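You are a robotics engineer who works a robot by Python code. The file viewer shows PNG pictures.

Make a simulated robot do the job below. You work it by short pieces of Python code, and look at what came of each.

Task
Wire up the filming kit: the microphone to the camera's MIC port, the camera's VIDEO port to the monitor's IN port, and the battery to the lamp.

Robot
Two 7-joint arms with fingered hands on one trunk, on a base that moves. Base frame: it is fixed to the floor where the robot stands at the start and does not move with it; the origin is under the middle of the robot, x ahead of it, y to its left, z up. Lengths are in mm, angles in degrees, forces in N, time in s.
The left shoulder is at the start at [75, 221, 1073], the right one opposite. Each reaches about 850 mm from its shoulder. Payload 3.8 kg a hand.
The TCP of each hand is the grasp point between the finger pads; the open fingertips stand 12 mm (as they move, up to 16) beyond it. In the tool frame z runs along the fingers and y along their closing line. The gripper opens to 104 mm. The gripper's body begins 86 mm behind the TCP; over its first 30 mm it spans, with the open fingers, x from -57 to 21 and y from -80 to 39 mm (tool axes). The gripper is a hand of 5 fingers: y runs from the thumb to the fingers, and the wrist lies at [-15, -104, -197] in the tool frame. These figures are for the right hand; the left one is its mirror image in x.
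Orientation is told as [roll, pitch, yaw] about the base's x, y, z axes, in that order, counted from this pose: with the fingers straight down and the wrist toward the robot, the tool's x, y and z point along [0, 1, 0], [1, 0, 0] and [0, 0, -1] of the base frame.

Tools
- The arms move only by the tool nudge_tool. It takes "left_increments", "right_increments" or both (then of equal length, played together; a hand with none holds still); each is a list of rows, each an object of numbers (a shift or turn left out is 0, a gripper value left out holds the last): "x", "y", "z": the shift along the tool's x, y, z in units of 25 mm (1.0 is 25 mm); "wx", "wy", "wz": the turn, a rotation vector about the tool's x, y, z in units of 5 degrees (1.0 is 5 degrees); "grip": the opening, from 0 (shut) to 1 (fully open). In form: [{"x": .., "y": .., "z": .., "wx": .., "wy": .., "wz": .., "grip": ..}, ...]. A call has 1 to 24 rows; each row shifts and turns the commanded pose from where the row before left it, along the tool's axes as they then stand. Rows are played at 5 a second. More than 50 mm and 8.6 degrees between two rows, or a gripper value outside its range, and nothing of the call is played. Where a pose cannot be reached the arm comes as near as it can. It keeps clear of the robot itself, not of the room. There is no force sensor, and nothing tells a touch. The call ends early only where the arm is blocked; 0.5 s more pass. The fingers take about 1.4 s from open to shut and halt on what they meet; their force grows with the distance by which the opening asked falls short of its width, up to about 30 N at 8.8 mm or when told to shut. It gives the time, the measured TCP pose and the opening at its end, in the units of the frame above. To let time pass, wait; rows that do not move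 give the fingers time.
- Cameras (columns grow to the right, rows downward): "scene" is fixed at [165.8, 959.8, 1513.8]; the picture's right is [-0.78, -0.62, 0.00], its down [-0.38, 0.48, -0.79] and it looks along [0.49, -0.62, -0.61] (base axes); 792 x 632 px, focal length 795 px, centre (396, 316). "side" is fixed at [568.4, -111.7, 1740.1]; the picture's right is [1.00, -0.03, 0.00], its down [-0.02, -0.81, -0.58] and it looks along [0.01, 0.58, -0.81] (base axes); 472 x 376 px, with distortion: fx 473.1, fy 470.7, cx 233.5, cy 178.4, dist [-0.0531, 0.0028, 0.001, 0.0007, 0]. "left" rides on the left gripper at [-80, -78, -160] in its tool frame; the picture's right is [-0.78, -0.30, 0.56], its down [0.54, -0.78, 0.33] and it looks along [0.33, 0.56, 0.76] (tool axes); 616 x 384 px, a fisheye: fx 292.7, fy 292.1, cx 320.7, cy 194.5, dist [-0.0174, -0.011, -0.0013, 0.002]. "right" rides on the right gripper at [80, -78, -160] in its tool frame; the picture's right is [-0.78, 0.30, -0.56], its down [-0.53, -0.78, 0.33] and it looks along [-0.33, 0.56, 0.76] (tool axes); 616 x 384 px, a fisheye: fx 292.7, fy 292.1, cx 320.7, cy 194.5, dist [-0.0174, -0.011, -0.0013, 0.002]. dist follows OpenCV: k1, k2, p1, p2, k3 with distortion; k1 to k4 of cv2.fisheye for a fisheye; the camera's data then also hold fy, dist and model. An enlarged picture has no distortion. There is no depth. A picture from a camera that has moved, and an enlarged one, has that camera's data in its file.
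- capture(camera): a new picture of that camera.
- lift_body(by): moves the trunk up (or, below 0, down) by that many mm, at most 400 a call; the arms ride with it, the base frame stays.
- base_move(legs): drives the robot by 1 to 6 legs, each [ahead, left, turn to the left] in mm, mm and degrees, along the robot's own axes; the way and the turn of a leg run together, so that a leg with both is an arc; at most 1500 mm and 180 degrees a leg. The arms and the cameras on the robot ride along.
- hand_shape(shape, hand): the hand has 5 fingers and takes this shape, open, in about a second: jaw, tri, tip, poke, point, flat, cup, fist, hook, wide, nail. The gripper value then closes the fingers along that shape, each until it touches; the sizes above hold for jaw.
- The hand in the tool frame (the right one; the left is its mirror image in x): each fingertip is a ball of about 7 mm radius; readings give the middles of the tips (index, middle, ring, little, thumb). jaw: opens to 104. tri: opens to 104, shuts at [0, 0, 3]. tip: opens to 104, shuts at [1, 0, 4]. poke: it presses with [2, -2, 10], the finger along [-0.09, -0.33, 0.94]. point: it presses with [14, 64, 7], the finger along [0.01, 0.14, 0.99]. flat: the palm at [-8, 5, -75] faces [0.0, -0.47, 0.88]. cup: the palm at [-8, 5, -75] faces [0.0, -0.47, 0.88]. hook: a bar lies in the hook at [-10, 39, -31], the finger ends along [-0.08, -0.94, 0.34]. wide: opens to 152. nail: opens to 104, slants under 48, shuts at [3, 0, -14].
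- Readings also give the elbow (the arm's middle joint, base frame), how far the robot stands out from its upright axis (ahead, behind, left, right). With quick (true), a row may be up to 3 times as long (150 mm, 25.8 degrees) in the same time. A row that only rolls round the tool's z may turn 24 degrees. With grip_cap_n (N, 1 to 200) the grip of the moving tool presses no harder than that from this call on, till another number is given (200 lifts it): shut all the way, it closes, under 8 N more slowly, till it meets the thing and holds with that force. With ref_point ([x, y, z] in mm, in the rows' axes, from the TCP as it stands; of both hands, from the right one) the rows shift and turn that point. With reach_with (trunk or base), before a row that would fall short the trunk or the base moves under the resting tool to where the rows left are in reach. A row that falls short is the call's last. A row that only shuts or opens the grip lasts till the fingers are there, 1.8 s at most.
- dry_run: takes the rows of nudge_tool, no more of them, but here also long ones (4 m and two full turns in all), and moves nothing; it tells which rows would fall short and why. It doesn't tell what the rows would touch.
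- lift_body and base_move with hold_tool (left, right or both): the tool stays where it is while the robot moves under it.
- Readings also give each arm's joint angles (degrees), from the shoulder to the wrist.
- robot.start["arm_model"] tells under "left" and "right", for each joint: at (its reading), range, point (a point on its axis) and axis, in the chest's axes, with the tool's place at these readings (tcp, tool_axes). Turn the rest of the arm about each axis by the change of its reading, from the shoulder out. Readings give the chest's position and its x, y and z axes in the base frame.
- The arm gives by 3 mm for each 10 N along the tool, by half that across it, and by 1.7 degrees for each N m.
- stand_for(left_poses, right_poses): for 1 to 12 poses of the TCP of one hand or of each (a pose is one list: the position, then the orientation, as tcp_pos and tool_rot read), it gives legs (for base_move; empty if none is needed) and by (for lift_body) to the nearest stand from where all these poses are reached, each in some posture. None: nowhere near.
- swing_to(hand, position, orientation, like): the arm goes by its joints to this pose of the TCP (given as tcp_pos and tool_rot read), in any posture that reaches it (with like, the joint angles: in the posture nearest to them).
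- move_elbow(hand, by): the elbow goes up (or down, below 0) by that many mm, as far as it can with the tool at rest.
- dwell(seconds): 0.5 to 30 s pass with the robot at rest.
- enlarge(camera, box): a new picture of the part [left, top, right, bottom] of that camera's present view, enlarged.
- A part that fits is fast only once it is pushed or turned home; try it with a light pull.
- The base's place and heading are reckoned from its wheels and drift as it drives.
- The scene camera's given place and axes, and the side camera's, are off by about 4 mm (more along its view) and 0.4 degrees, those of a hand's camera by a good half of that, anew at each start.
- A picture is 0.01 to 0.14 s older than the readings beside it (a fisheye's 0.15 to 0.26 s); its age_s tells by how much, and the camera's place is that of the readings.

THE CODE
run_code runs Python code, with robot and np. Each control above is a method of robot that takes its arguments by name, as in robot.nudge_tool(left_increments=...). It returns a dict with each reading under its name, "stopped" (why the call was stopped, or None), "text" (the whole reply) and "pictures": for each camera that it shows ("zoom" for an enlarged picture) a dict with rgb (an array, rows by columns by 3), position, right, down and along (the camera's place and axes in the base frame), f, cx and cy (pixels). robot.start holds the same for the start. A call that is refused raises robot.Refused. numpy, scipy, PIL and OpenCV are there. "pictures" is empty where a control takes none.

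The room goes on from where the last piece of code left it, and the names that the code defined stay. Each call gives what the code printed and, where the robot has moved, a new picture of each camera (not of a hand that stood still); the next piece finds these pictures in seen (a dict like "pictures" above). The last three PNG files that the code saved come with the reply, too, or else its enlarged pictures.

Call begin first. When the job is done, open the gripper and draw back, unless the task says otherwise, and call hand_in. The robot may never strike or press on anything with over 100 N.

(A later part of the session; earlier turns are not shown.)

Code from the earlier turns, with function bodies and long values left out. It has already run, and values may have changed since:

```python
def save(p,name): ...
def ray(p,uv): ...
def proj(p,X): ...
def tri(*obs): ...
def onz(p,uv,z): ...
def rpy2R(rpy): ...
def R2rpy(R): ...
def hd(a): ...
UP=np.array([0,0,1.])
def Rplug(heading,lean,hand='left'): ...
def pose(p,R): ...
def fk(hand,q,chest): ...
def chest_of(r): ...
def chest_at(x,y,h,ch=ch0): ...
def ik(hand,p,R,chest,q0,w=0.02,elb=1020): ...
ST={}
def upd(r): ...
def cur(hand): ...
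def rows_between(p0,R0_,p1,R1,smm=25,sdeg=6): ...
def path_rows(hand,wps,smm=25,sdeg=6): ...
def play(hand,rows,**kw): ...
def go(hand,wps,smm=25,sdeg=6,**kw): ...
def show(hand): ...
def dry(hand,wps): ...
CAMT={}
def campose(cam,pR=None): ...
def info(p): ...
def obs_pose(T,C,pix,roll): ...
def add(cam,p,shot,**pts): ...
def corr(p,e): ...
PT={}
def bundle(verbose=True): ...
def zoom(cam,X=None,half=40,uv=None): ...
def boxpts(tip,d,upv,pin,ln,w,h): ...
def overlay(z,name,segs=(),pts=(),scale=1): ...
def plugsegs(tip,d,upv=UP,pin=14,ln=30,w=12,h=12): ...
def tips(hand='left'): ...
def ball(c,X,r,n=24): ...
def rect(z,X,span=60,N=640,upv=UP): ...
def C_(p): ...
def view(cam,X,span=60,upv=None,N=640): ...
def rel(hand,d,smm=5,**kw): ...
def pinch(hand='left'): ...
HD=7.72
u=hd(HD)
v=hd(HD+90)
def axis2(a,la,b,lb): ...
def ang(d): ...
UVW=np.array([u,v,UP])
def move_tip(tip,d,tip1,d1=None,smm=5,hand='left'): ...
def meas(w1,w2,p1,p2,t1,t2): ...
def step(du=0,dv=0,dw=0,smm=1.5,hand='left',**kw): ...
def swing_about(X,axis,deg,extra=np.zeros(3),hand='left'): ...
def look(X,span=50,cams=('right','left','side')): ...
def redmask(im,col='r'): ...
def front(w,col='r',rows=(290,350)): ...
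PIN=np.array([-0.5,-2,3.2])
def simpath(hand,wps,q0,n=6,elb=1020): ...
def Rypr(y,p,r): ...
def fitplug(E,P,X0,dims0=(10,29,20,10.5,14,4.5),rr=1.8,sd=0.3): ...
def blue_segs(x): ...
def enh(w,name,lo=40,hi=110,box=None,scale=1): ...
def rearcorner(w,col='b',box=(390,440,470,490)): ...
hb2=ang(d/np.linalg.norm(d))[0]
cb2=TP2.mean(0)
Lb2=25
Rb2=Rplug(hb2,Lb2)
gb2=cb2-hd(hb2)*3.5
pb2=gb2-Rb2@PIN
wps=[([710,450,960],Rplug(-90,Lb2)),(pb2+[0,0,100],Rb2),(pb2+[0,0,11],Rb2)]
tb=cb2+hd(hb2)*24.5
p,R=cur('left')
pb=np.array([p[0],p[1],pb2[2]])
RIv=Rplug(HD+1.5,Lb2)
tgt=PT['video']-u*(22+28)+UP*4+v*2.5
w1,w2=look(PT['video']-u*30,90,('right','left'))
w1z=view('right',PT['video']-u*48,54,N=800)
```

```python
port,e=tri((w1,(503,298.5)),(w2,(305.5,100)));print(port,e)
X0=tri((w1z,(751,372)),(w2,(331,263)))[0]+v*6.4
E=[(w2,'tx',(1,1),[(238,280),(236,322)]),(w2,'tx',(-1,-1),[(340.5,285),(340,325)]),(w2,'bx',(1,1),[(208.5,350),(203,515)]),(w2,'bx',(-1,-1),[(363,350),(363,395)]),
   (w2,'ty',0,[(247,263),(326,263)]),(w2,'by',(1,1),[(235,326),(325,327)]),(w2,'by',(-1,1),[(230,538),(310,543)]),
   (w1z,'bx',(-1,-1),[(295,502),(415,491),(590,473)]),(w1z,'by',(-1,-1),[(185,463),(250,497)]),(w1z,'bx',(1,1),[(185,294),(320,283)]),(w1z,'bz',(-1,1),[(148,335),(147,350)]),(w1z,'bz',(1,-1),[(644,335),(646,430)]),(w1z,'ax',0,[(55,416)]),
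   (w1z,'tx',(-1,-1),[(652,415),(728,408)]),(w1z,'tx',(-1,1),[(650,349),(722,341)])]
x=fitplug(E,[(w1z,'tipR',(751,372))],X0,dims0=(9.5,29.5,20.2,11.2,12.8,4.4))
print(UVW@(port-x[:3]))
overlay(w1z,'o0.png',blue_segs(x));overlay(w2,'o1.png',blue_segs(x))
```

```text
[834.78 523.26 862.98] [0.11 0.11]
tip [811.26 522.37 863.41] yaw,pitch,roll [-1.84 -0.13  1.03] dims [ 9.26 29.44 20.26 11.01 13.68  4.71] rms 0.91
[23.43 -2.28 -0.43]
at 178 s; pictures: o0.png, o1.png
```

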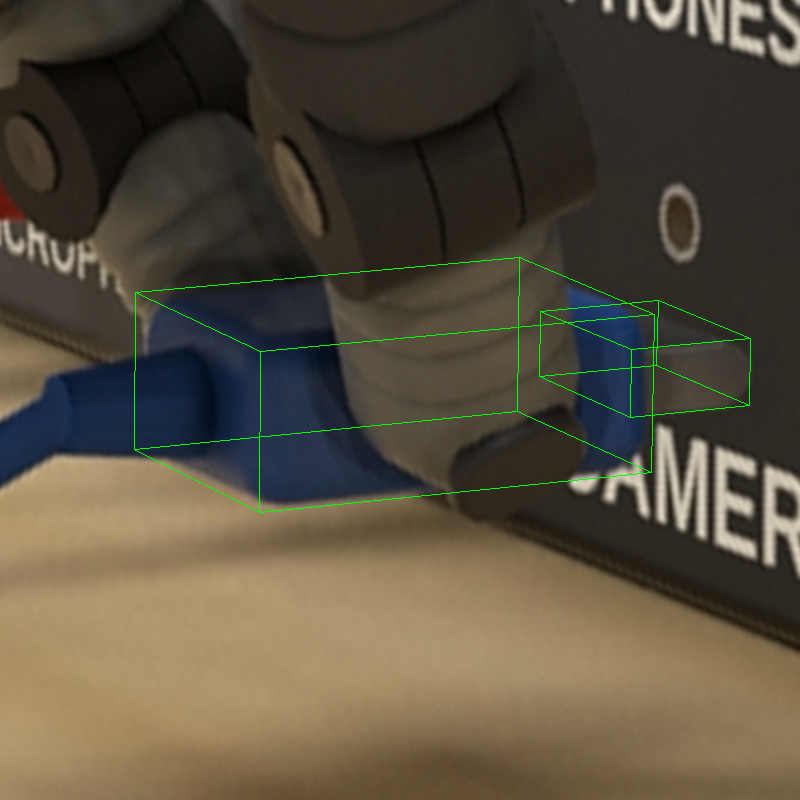

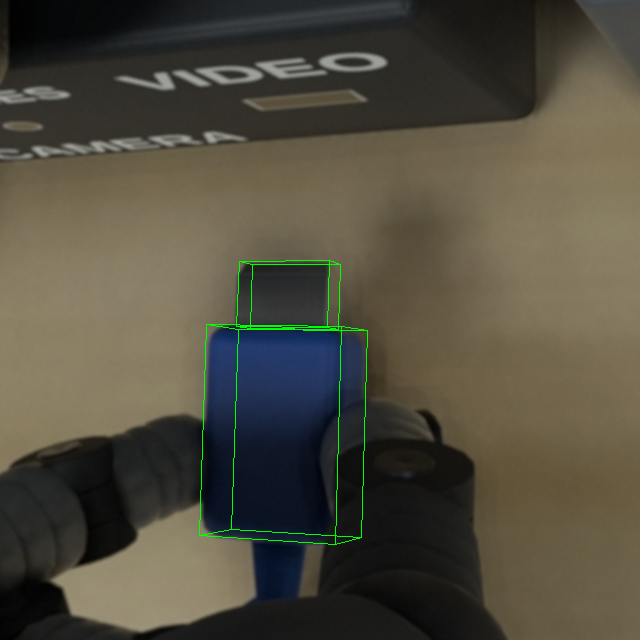

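```python
move_tip(x[:3],Rypr(HD-2.5,0,0)[:,0],port-u*3,u,smm=4)
w1,w2=look(port-u*9,48,('right','left'));enh(w1,'o2.png',25,110,(200,180,560,460),2);print(ST['left_fingertips'])
```

```text
left [802.2, 517.4, 869.5] [-25.1, 0.2, 101.8] gap 18.1 q [101.4, 57.7, -92.6, 93.9, 47.3, -99.6, 144.4] elb [448.0, 566.0, 1068.3]
[[0.2, 15.4, 2.8], [8.4, -2.2, -58.7], [24.9, -3.5, -65.8], [37.3, -4.7, -70.7], [-1.3, -16.0, 3.1]]
at 180 s; pictures: scene, left, side, o0.png, o1.png, o2.png
```

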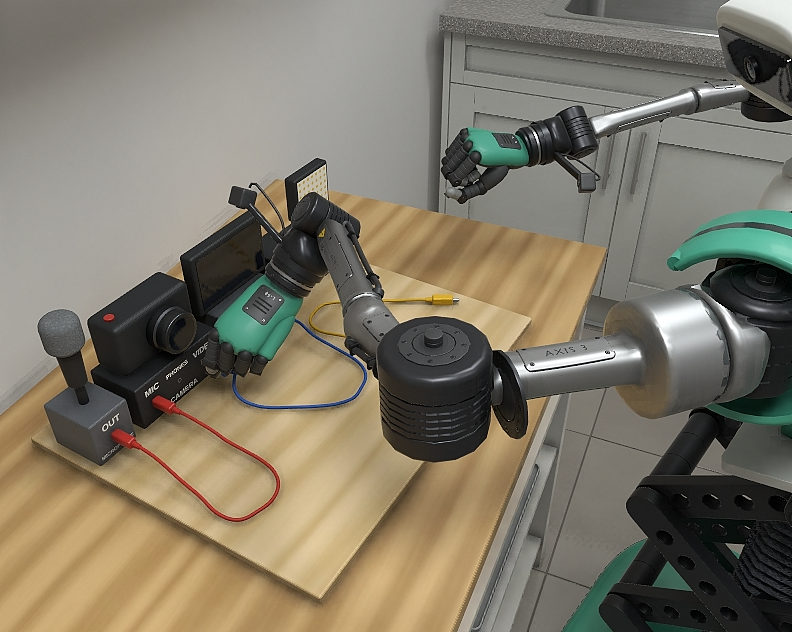

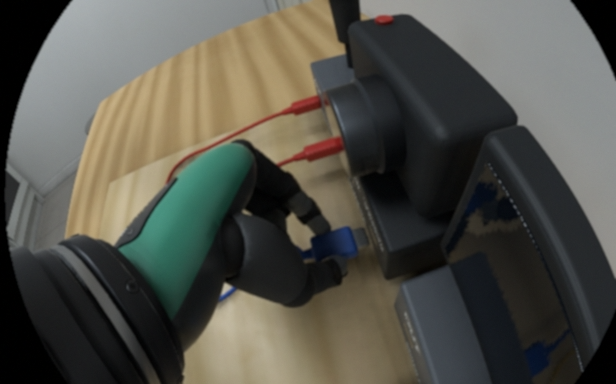

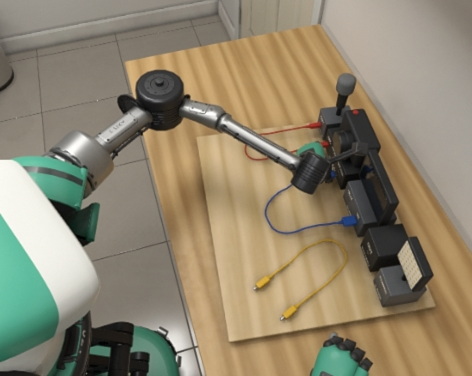

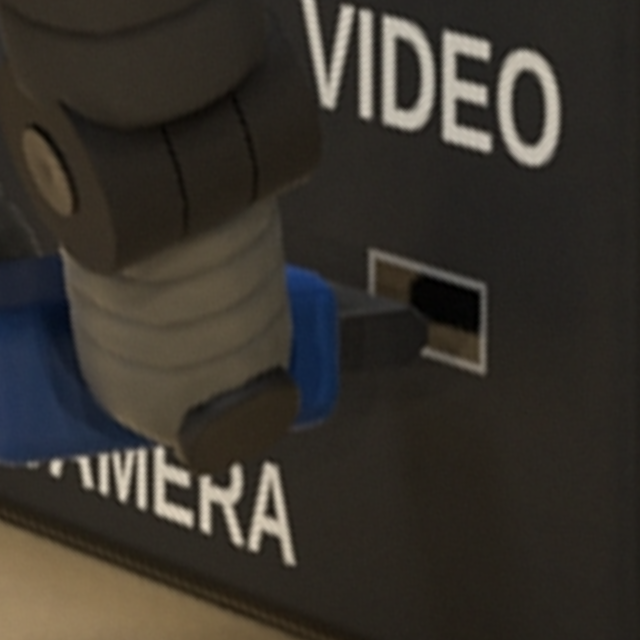

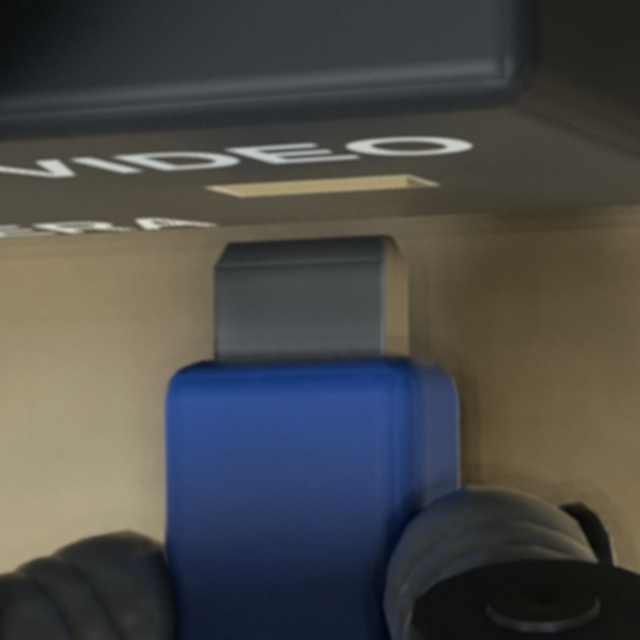

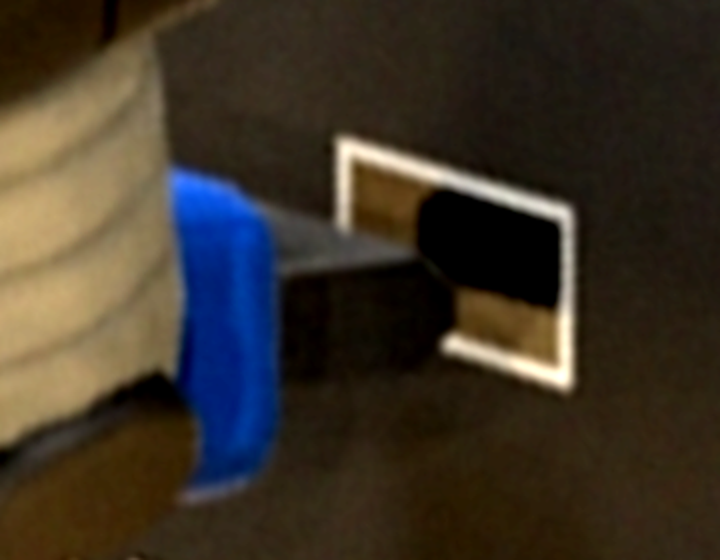

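```python
port,cn=meas(w1,w2,(428,312),(323,186),(409,309),(382,258))
tip=cn+u*1.6+v*6.8-UP*2.3;e=UVW@(port-tip);print(e)
step(e[0]-1.5,e[1],e[2],smm=2)
step(3.5)
w1,w2=look(port-u*12,52,('right','left'));print(ST['left_fingertips'])
```

```text
port [835.7  523.51 862.49] 0.25 tip [830.95 517.15 864.31] 0.01 port-tip uvw [ 5.55  5.66 -1.82]
[ 3.95 -1.14  0.48]
left [805.1, 516.0, 870.4] [-25.1, 0.2, 101.7] gap 18.1 q [101.4, 57.2, -92.5, 93.3, 47.3, -99.6, 144.3] elb [449.0, 563.8, 1067.1]
left [807.3, 517.0, 872.5] [-25.0, 0.2, 101.8] gap 17.8 q [101.3, 56.7, -92.4, 92.3, 47.3, -99.4, 143.8] elb [448.5, 562.5, 1067.6]
[[0.3, 14.8, 3.9], [8.4, -2.2, -58.7], [24.9, -3.5, -65.8], [37.3, -4.7, -70.7], [-0.1, -15.6, 3.0]]
at 181 s; pictures: scene, left, side, o0.png, o1.png
```

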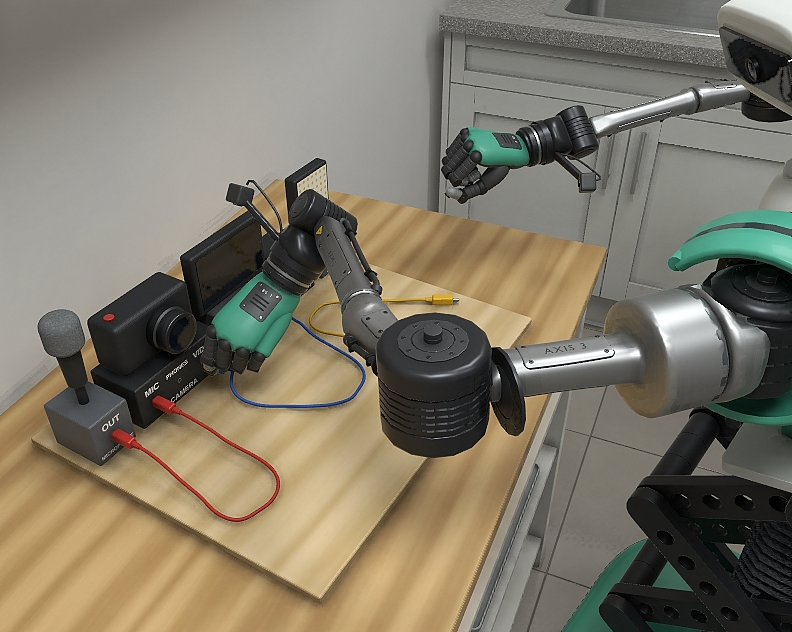

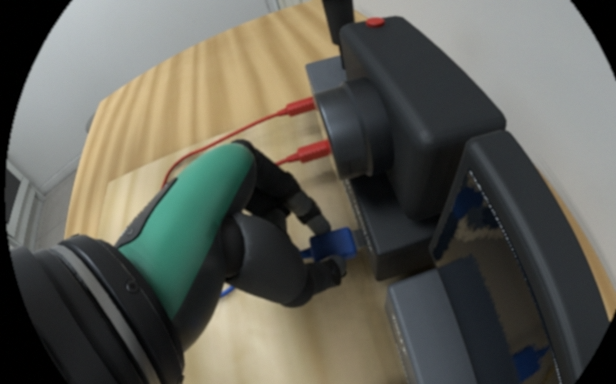

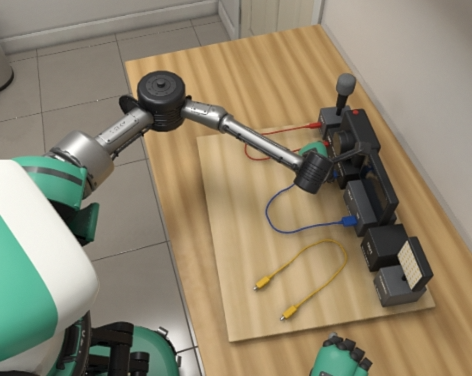

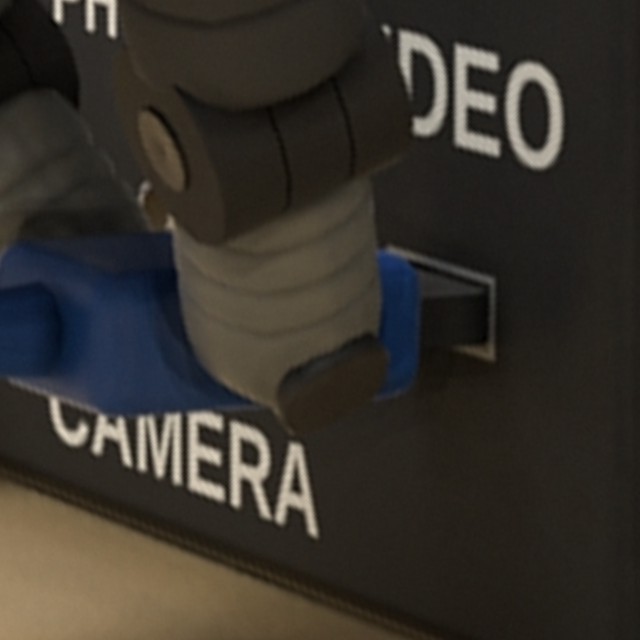

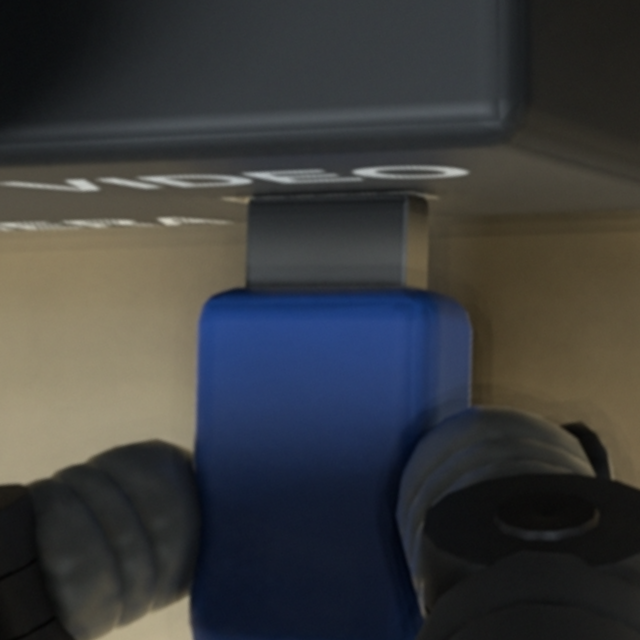

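```python
swing_about(port,UP,1.0,extra=-UP*1.3+v*0.3)
step(5,0,-0.6,smm=1)
w1,w2=look(port-u*14,56,('right','left'));print(ST['left_fingertips'])
```

```text
left [806.9, 517.2, 870.3] [-25.1, 0.1, 102.8] gap 16.9 q [101.2, 56.3, -92.3, 91.8, 47.4, -100.0, 144.6] elb [453.4, 560.7, 1066.7]
left [808.1, 517.7, 868.6] [-24.8, 0.1, 102.9] gap 16.1 q [101.0, 55.7, -92.2, 90.7, 47.3, -99.7, 144.2] elb [456.7, 558.4, 1062.7]
[[-2.4, 14.7, 4.0], [8.4, -2.2, -58.7], [24.9, -3.5, -65.8], [37.3, -4.7, -70.7], [-0.5, -13.5, 2.0]]
at 184 s; pictures: scene, side, o0.png, o1.png
```

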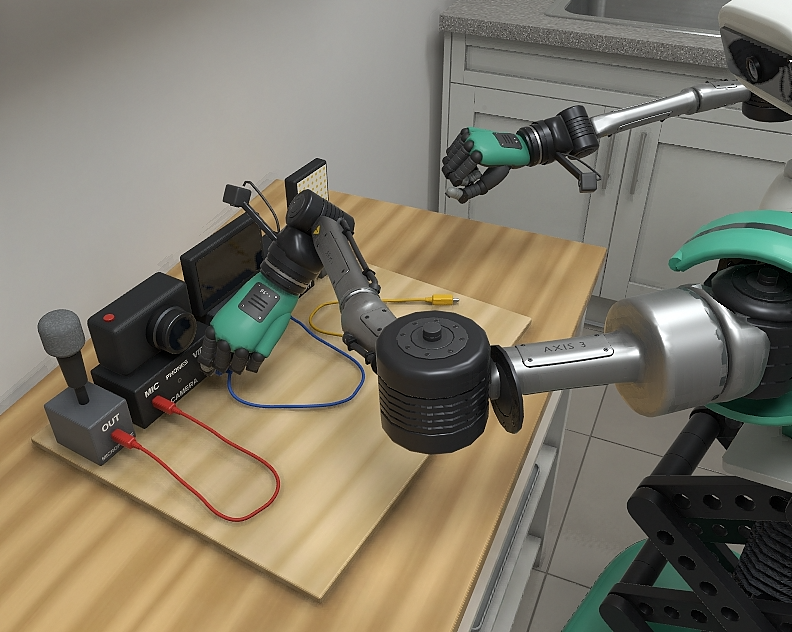

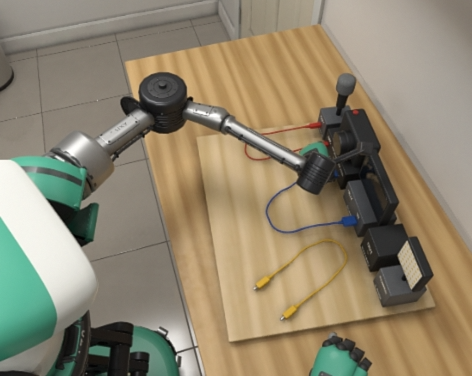

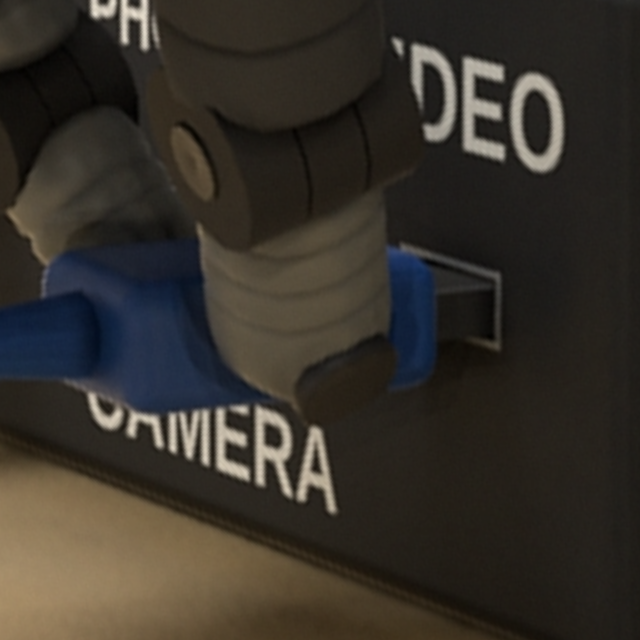

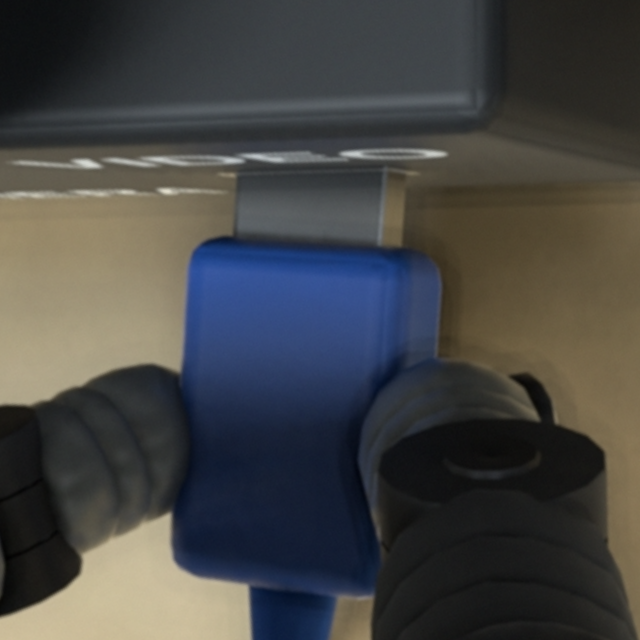

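```python
swing_about(port,UP,3.0)
step(2,0,0,smm=1)
w1,w2=look(port-u*14,56,('right','left'));print(ST['left_fingertips'])
```

```text
left [809.9, 516.2, 869.3] [-24.7, 0.0, 105.7] gap 16.7 q [100.8, 54.0, -91.8, 89.0, 47.9, -101.9, 146.0] elb [459.4, 553.3, 1065.6]
left [810.2, 513.5, 868.7] [-24.5, -0.1, 105.6] gap 16.0 q [100.7, 53.6, -91.8, 88.4, 47.9, -101.8, 145.8] elb [463.1, 550.8, 1063.6]
[[0.1, 15.6, 3.9], [8.4, -2.2, -58.7], [24.9, -3.5, -65.8], [37.3, -4.7, -70.7], [-2.3, -14.8, 1.9]]
at 185 s; pictures: scene, left, side, o0.png, o1.png
```

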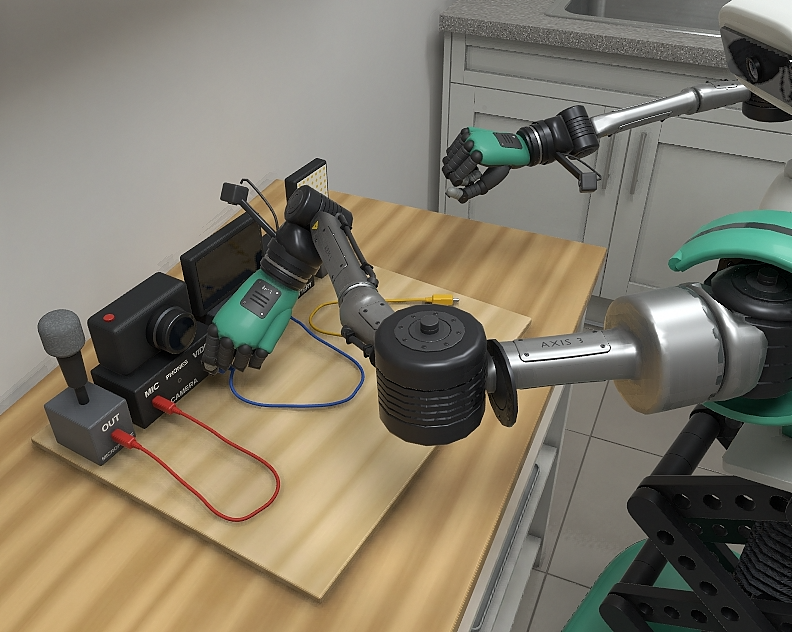

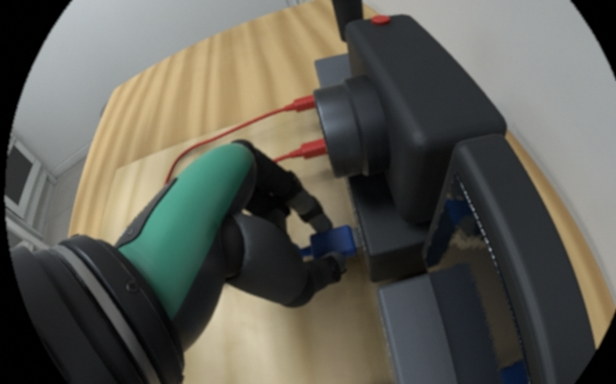

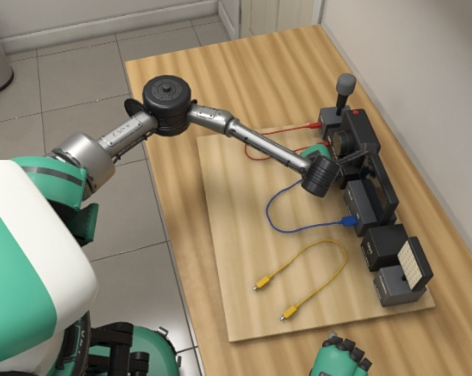

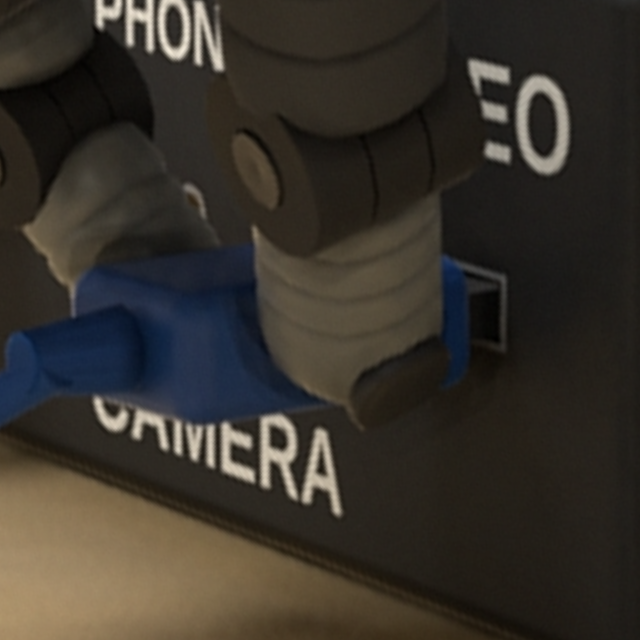

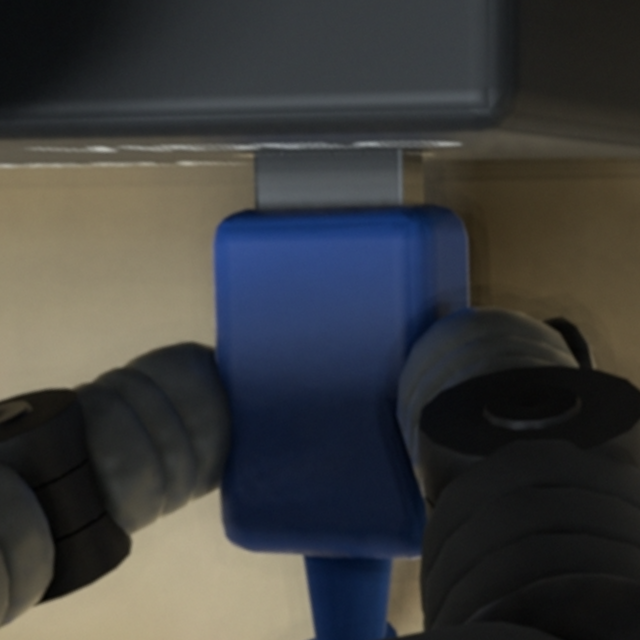

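```python
step(7,0.2,-0.3,smm=1)
w1,w2,w3=look(port-u*14,56,('right','left','scene'));print(ST['left_fingertips'])
```

```text
left [814.7, 516.7, 869.8] [-24.7, 0.1, 105.8] gap 16.0 q [100.6, 52.7, -91.6, 86.6, 47.7, -101.2, 145.2] elb [464.9, 550.5, 1063.5]
[[0.1, 15.6, 3.9], [8.4, -2.2, -58.7], [24.9, -3.5, -65.8], [37.3, -4.7, -70.7], [-1.3, -15.4, 1.5]]
at 187 s; pictures: scene, left, side, o0.png, o1.png, o2.png
```

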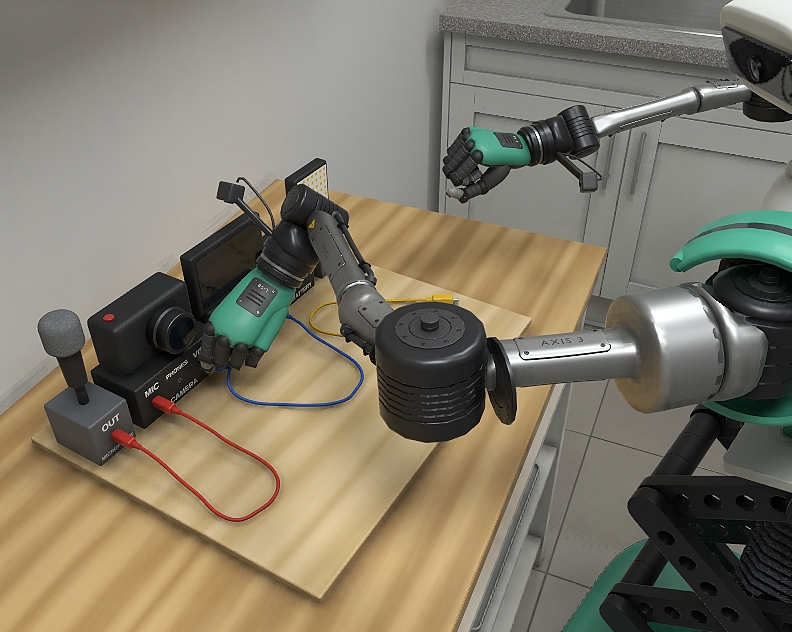

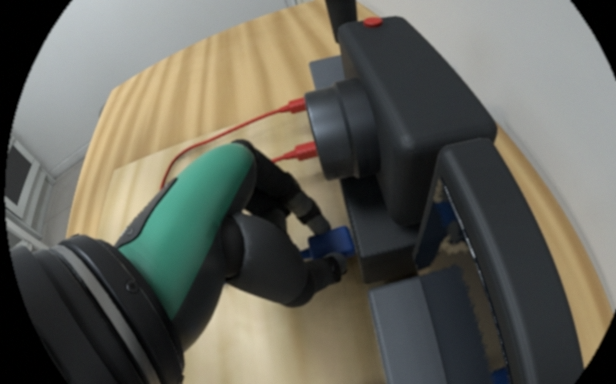

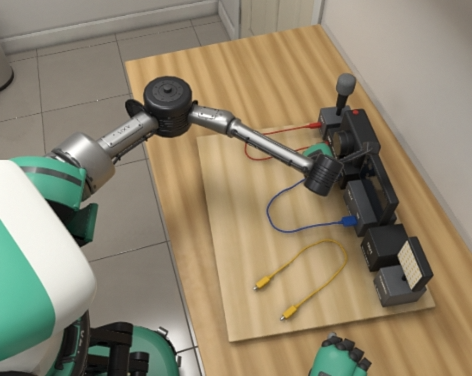

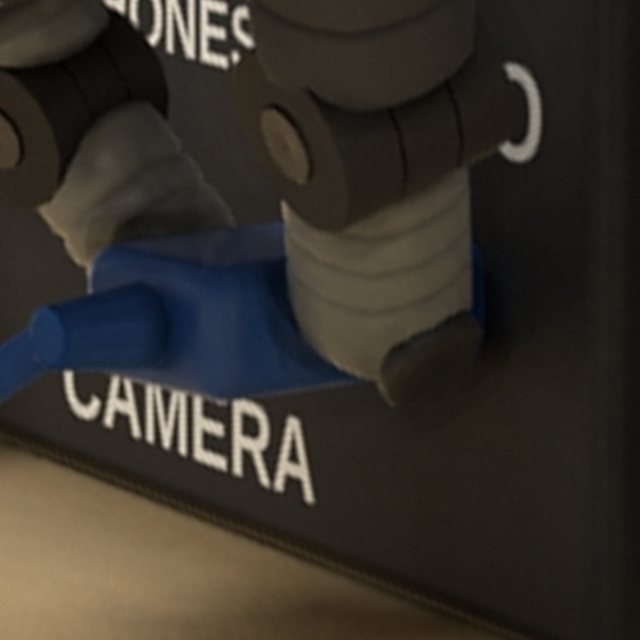

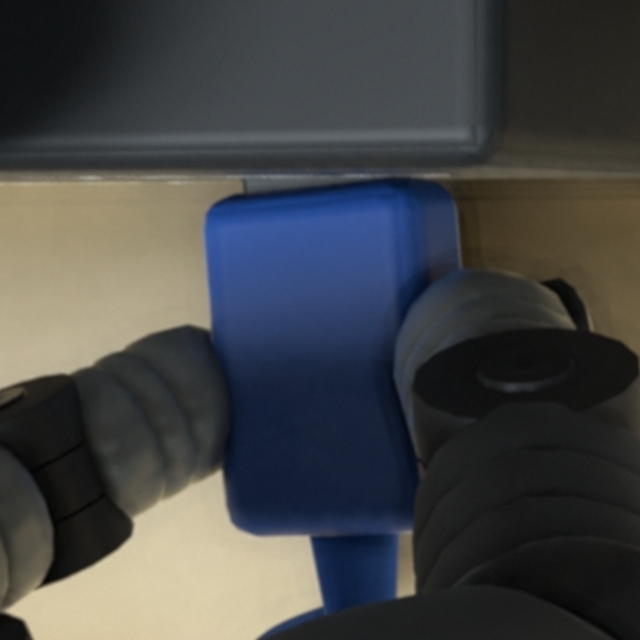

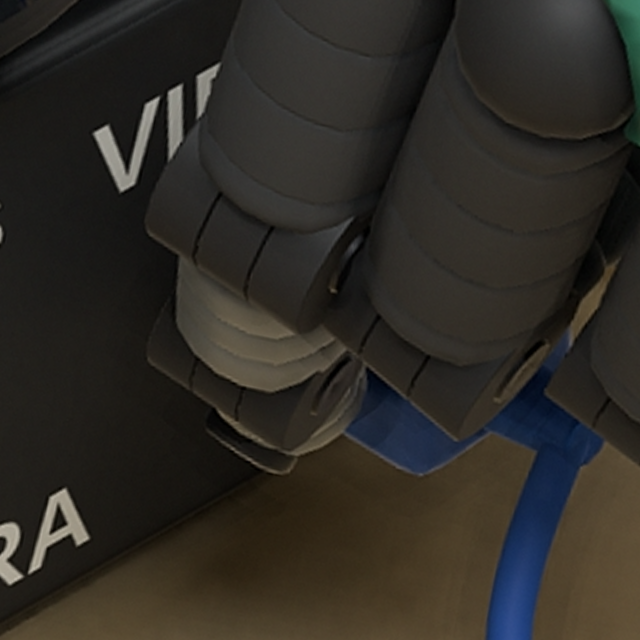

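```python
swing_about(port,UP,-3.0)
step(2,0,0,smm=1)
w1,w2,w3=look(port-u*14,56,('right','left','scene'));print(ST['left_fingertips'],rearcorner(w3))
```

```text
left [816.8, 518.4, 869.5] [-24.6, 0.0, 102.7] gap 16.0 q [100.5, 54.3, -91.6, 88.3, 47.1, -99.4, 142.9] elb [459.4, 552.1, 1061.4]
left [817.0, 518.1, 870.4] [-24.6, 0.0, 102.7] gap 16.0 q [100.5, 54.0, -91.5, 87.7, 47.2, -99.3, 142.6] elb [460.2, 552.9, 1062.8]
[[0.1, 15.6, 3.9], [8.4, -2.2, -58.7], [24.9, -3.5, -65.8], [37.3, -4.7, -70.7], [0.6, -13.5, 2.3]] (np.float64(396.0), np.int64(476))
at 189 s; pictures: scene, left, side, o0.png, o1.png, o2.png
```

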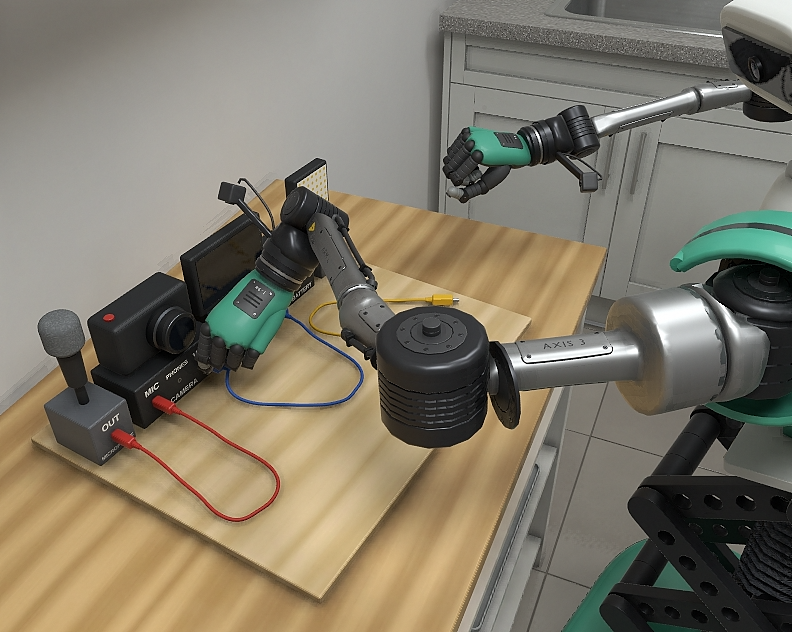

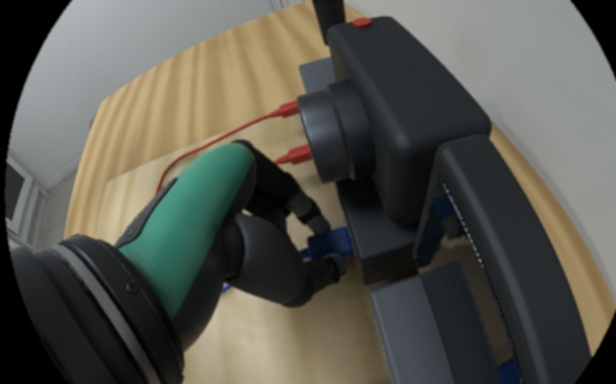

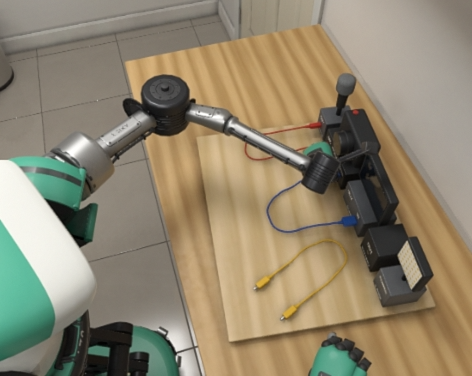

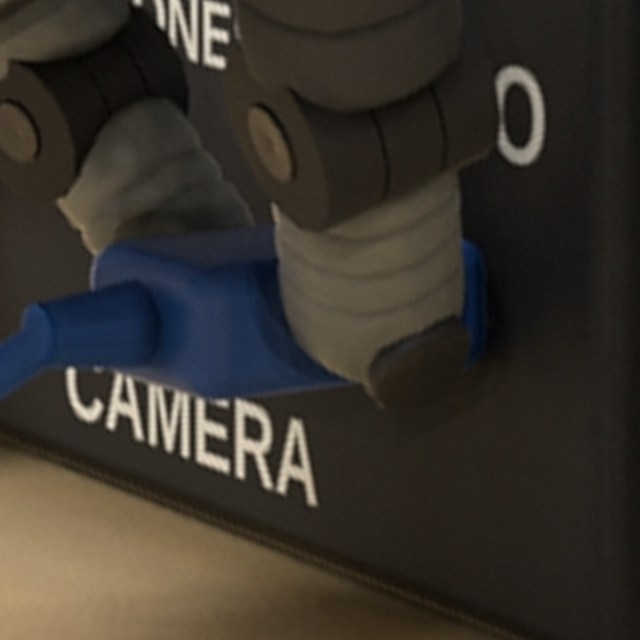

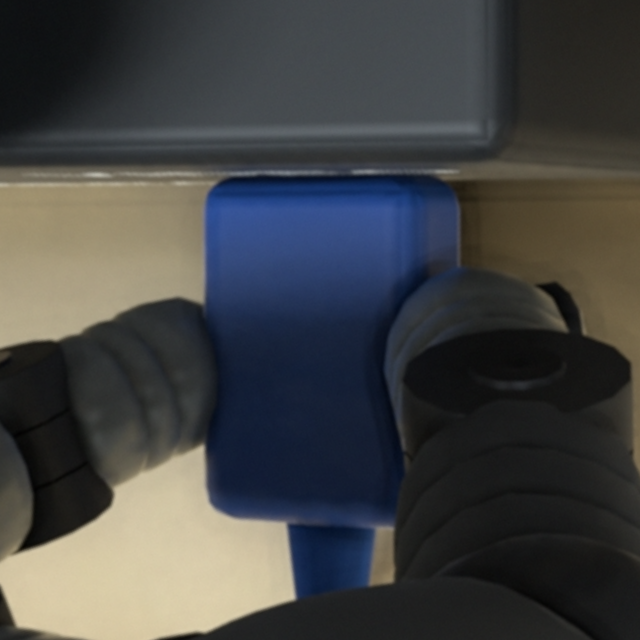

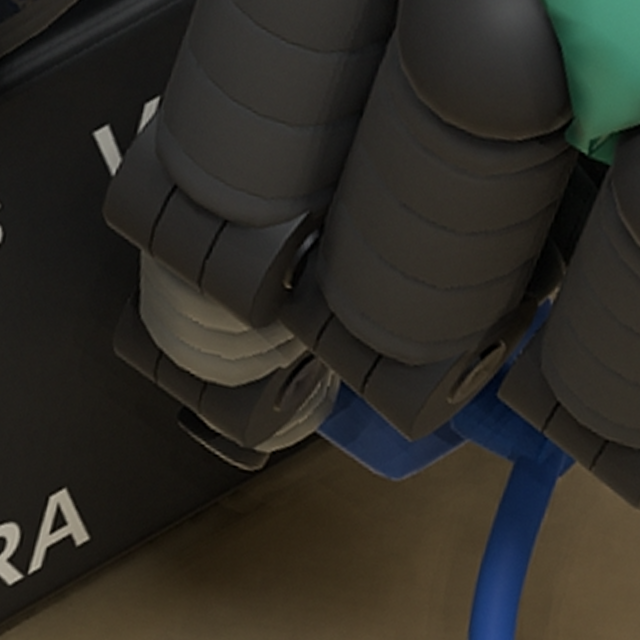

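```python
bx=(360,450,440,495)
def rc(t): print(t,rearcorner(view('scene',port-u*14,56),box=bx))
rc('now');step(1.5,smm=1);rc('push')
step(-8,0,0.6,smm=2);rc('unloaded')
step(-3,0,0.2,smm=1);rc('pull')
step(5,0,-0.2,smm=2);rc('push');step(-3,0,0.2,smm=2)
upd(robot.nudge_tool(left_increments=[{'grip':0.30},{}]));show('left')
step(-12,0,22,smm=6);rc('released')
p,R=cur('left')
go('left',[(p-u*70+UP*50-v*20,Rplug(-15,Lb2))],smm=15,sdeg=4)
overlay(view('right',(PT['video']+PT['monin'])/2-u*12,130),'o0.png')
gy=np.array([665,240,840.])
wys=view('scene',gy,130,N=800);overlay(wys,'o1.png')
wyr=view('right',gy,130,N=800);overlay(wyr,'o2.png')
```

```text
now (np.float64(395.3), np.int64(476))
left [818.6, 517.3, 869.6] [-24.6, 0.1, 102.8] gap 16.8 q [100.5, 53.6, -91.4, 87.0, 47.1, -99.1, 142.5] elb [461.2, 550.9, 1064.8]
push (np.float64(394.1), np.int64(477))
left [818.2, 517.3, 870.0] [-24.9, 0.1, 102.6] gap 16.9 q [100.4, 54.6, -91.2, 88.8, 46.8, -99.4, 143.0] elb [460.5, 555.1, 1064.2]
unloaded (np.float64(397.0), np.int64(476))
left [815.5, 516.6, 869.5] [-24.9, 0.0, 102.4] gap 16.9 q [100.3, 54.9, -91.1, 89.5, 46.7, -99.5, 143.2] elb [455.3, 555.8, 1063.4]
pull (np.float64(418.6), np.int64(476))
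left [817.2, 517.8, 869.8] [-24.8, 0.1, 102.6] gap 16.8 q [100.2, 54.3, -91.0, 88.3, 46.8, -99.4, 142.8] elb [457.9, 554.8, 1061.9]
push (np.float64(412.1), np.int64(477))
left [816.4, 518.5, 869.6] [-24.9, 0.1, 102.5] gap 16.8 q [100.1, 54.8, -90.9, 89.3, 46.6, -99.5, 143.1] elb [458.8, 553.9, 1064.3]
left [815.5, 518.0, 869.5] [-24.8, 0.1, 102.6] gap 30.9 q [100.1, 54.8, -90.9, 89.2, 46.7, -99.6, 143.2] elb [456.1, 555.8, 1062.3]
left [803.6, 516.2, 892.0] [-24.8, 0.1, 102.6] gap 30.8 q [103.6, 56.9, -91.7, 93.0, 48.5, -102.1, 143.0] elb [450.0, 562.4, 1073.3]
released (np.float64(412.7), np.int64(481))
left [735.7, 487.2, 941.4] [-25.1, -0.2, 75.1] gap 30.8 q [107.1, 77.5, -86.9, 120.5, 50.2, -93.4, 123.3] elb [360.5, 612.9, 1078.8]
at 198 s; pictures: scene, left, side, o0.png, o1.png, o2.png
```

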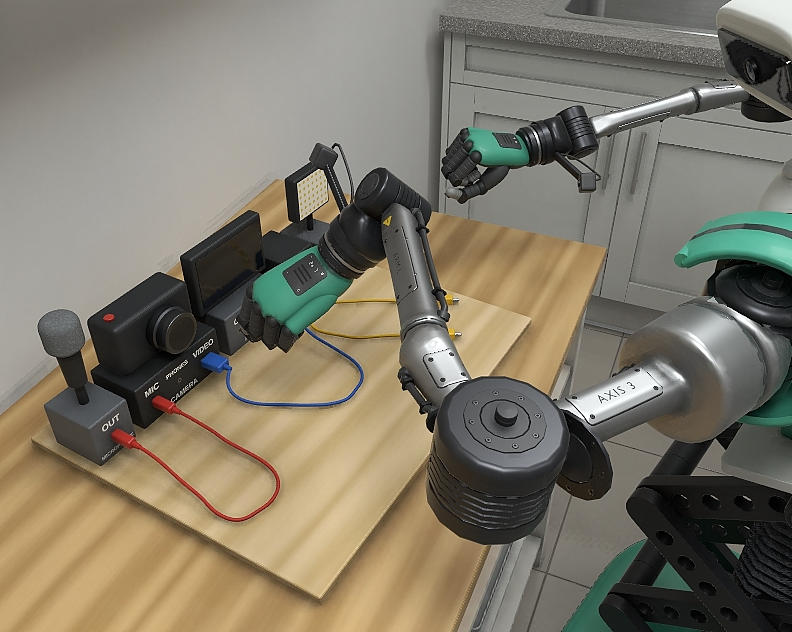

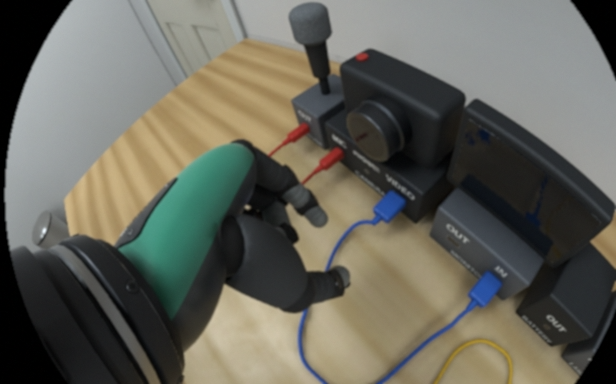

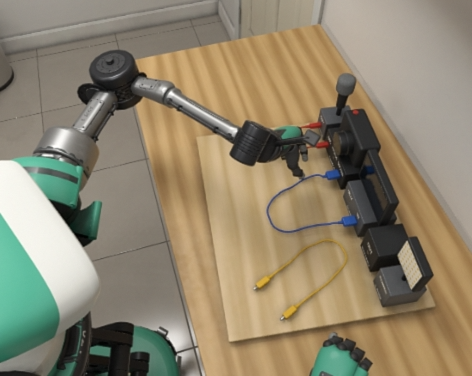

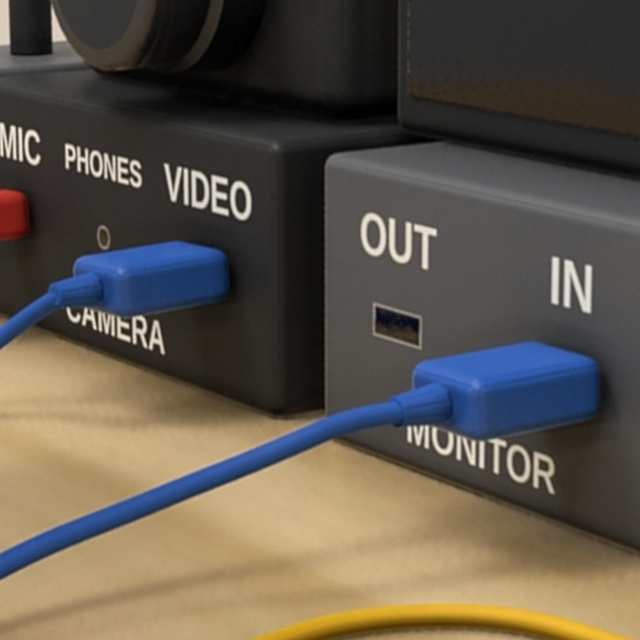

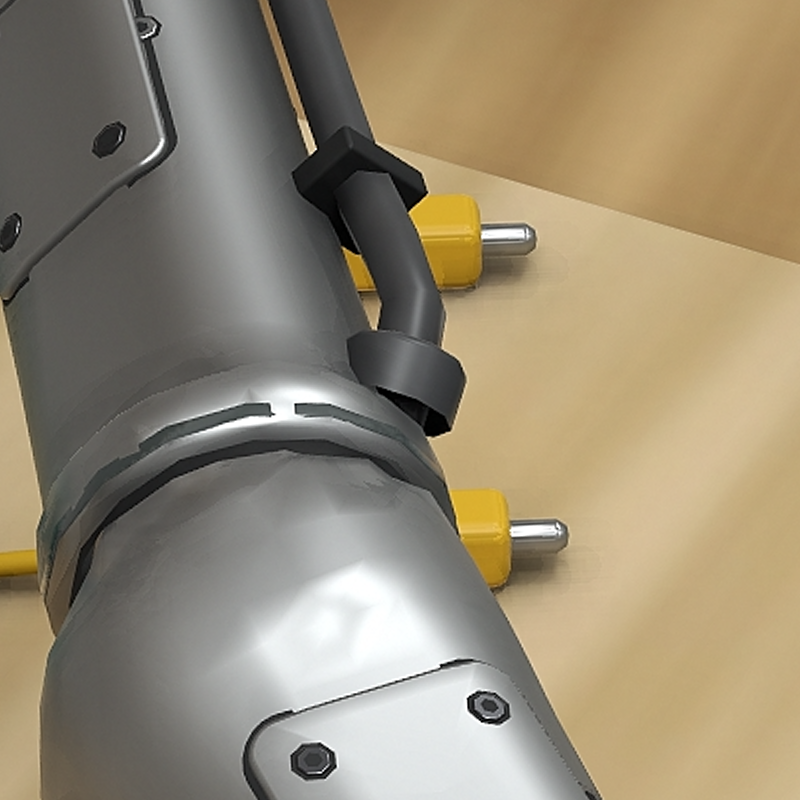

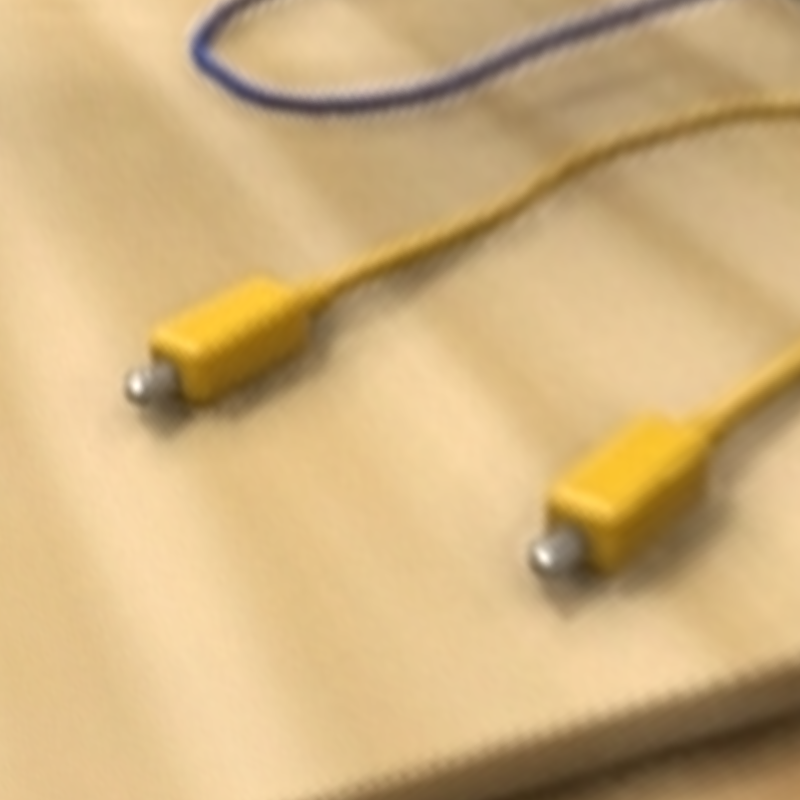

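```python
def inspect(name,off=6,lean=10,dv=30,dz=55):
    R=Rplug(HD,lean);P=PT[name]+u*1.5+v*2.5
    cam=R@CAMT['left']['position']
    p=P-u*(off+cam@u)+v*dv+UP*dz
    go('left',[(p,R)],smm=15,sdeg=4)
    return view('left',P-u*12,50,upv=u)
a=inspect('video');overlay(a,'o0.png')
b=view('left',PT['monin']+u*1.5+v*2.5-u*12,50,upv=u);overlay(b,'o1.png')
overlay(view('scene',PT['video']-u*12,50),'o2.png')
```

```text
left [774.0, 544.5, 918.5] [-10.1, 0.4, 97.6] gap 30.8 q [107.5, 59.2, -89.9, 88.4, 56.1, -107.5, 123.3] elb [440.6, 574.2, 1087.4]
at 200 s; pictures: scene, left, side, o0.png, o1.png, o2.png
```

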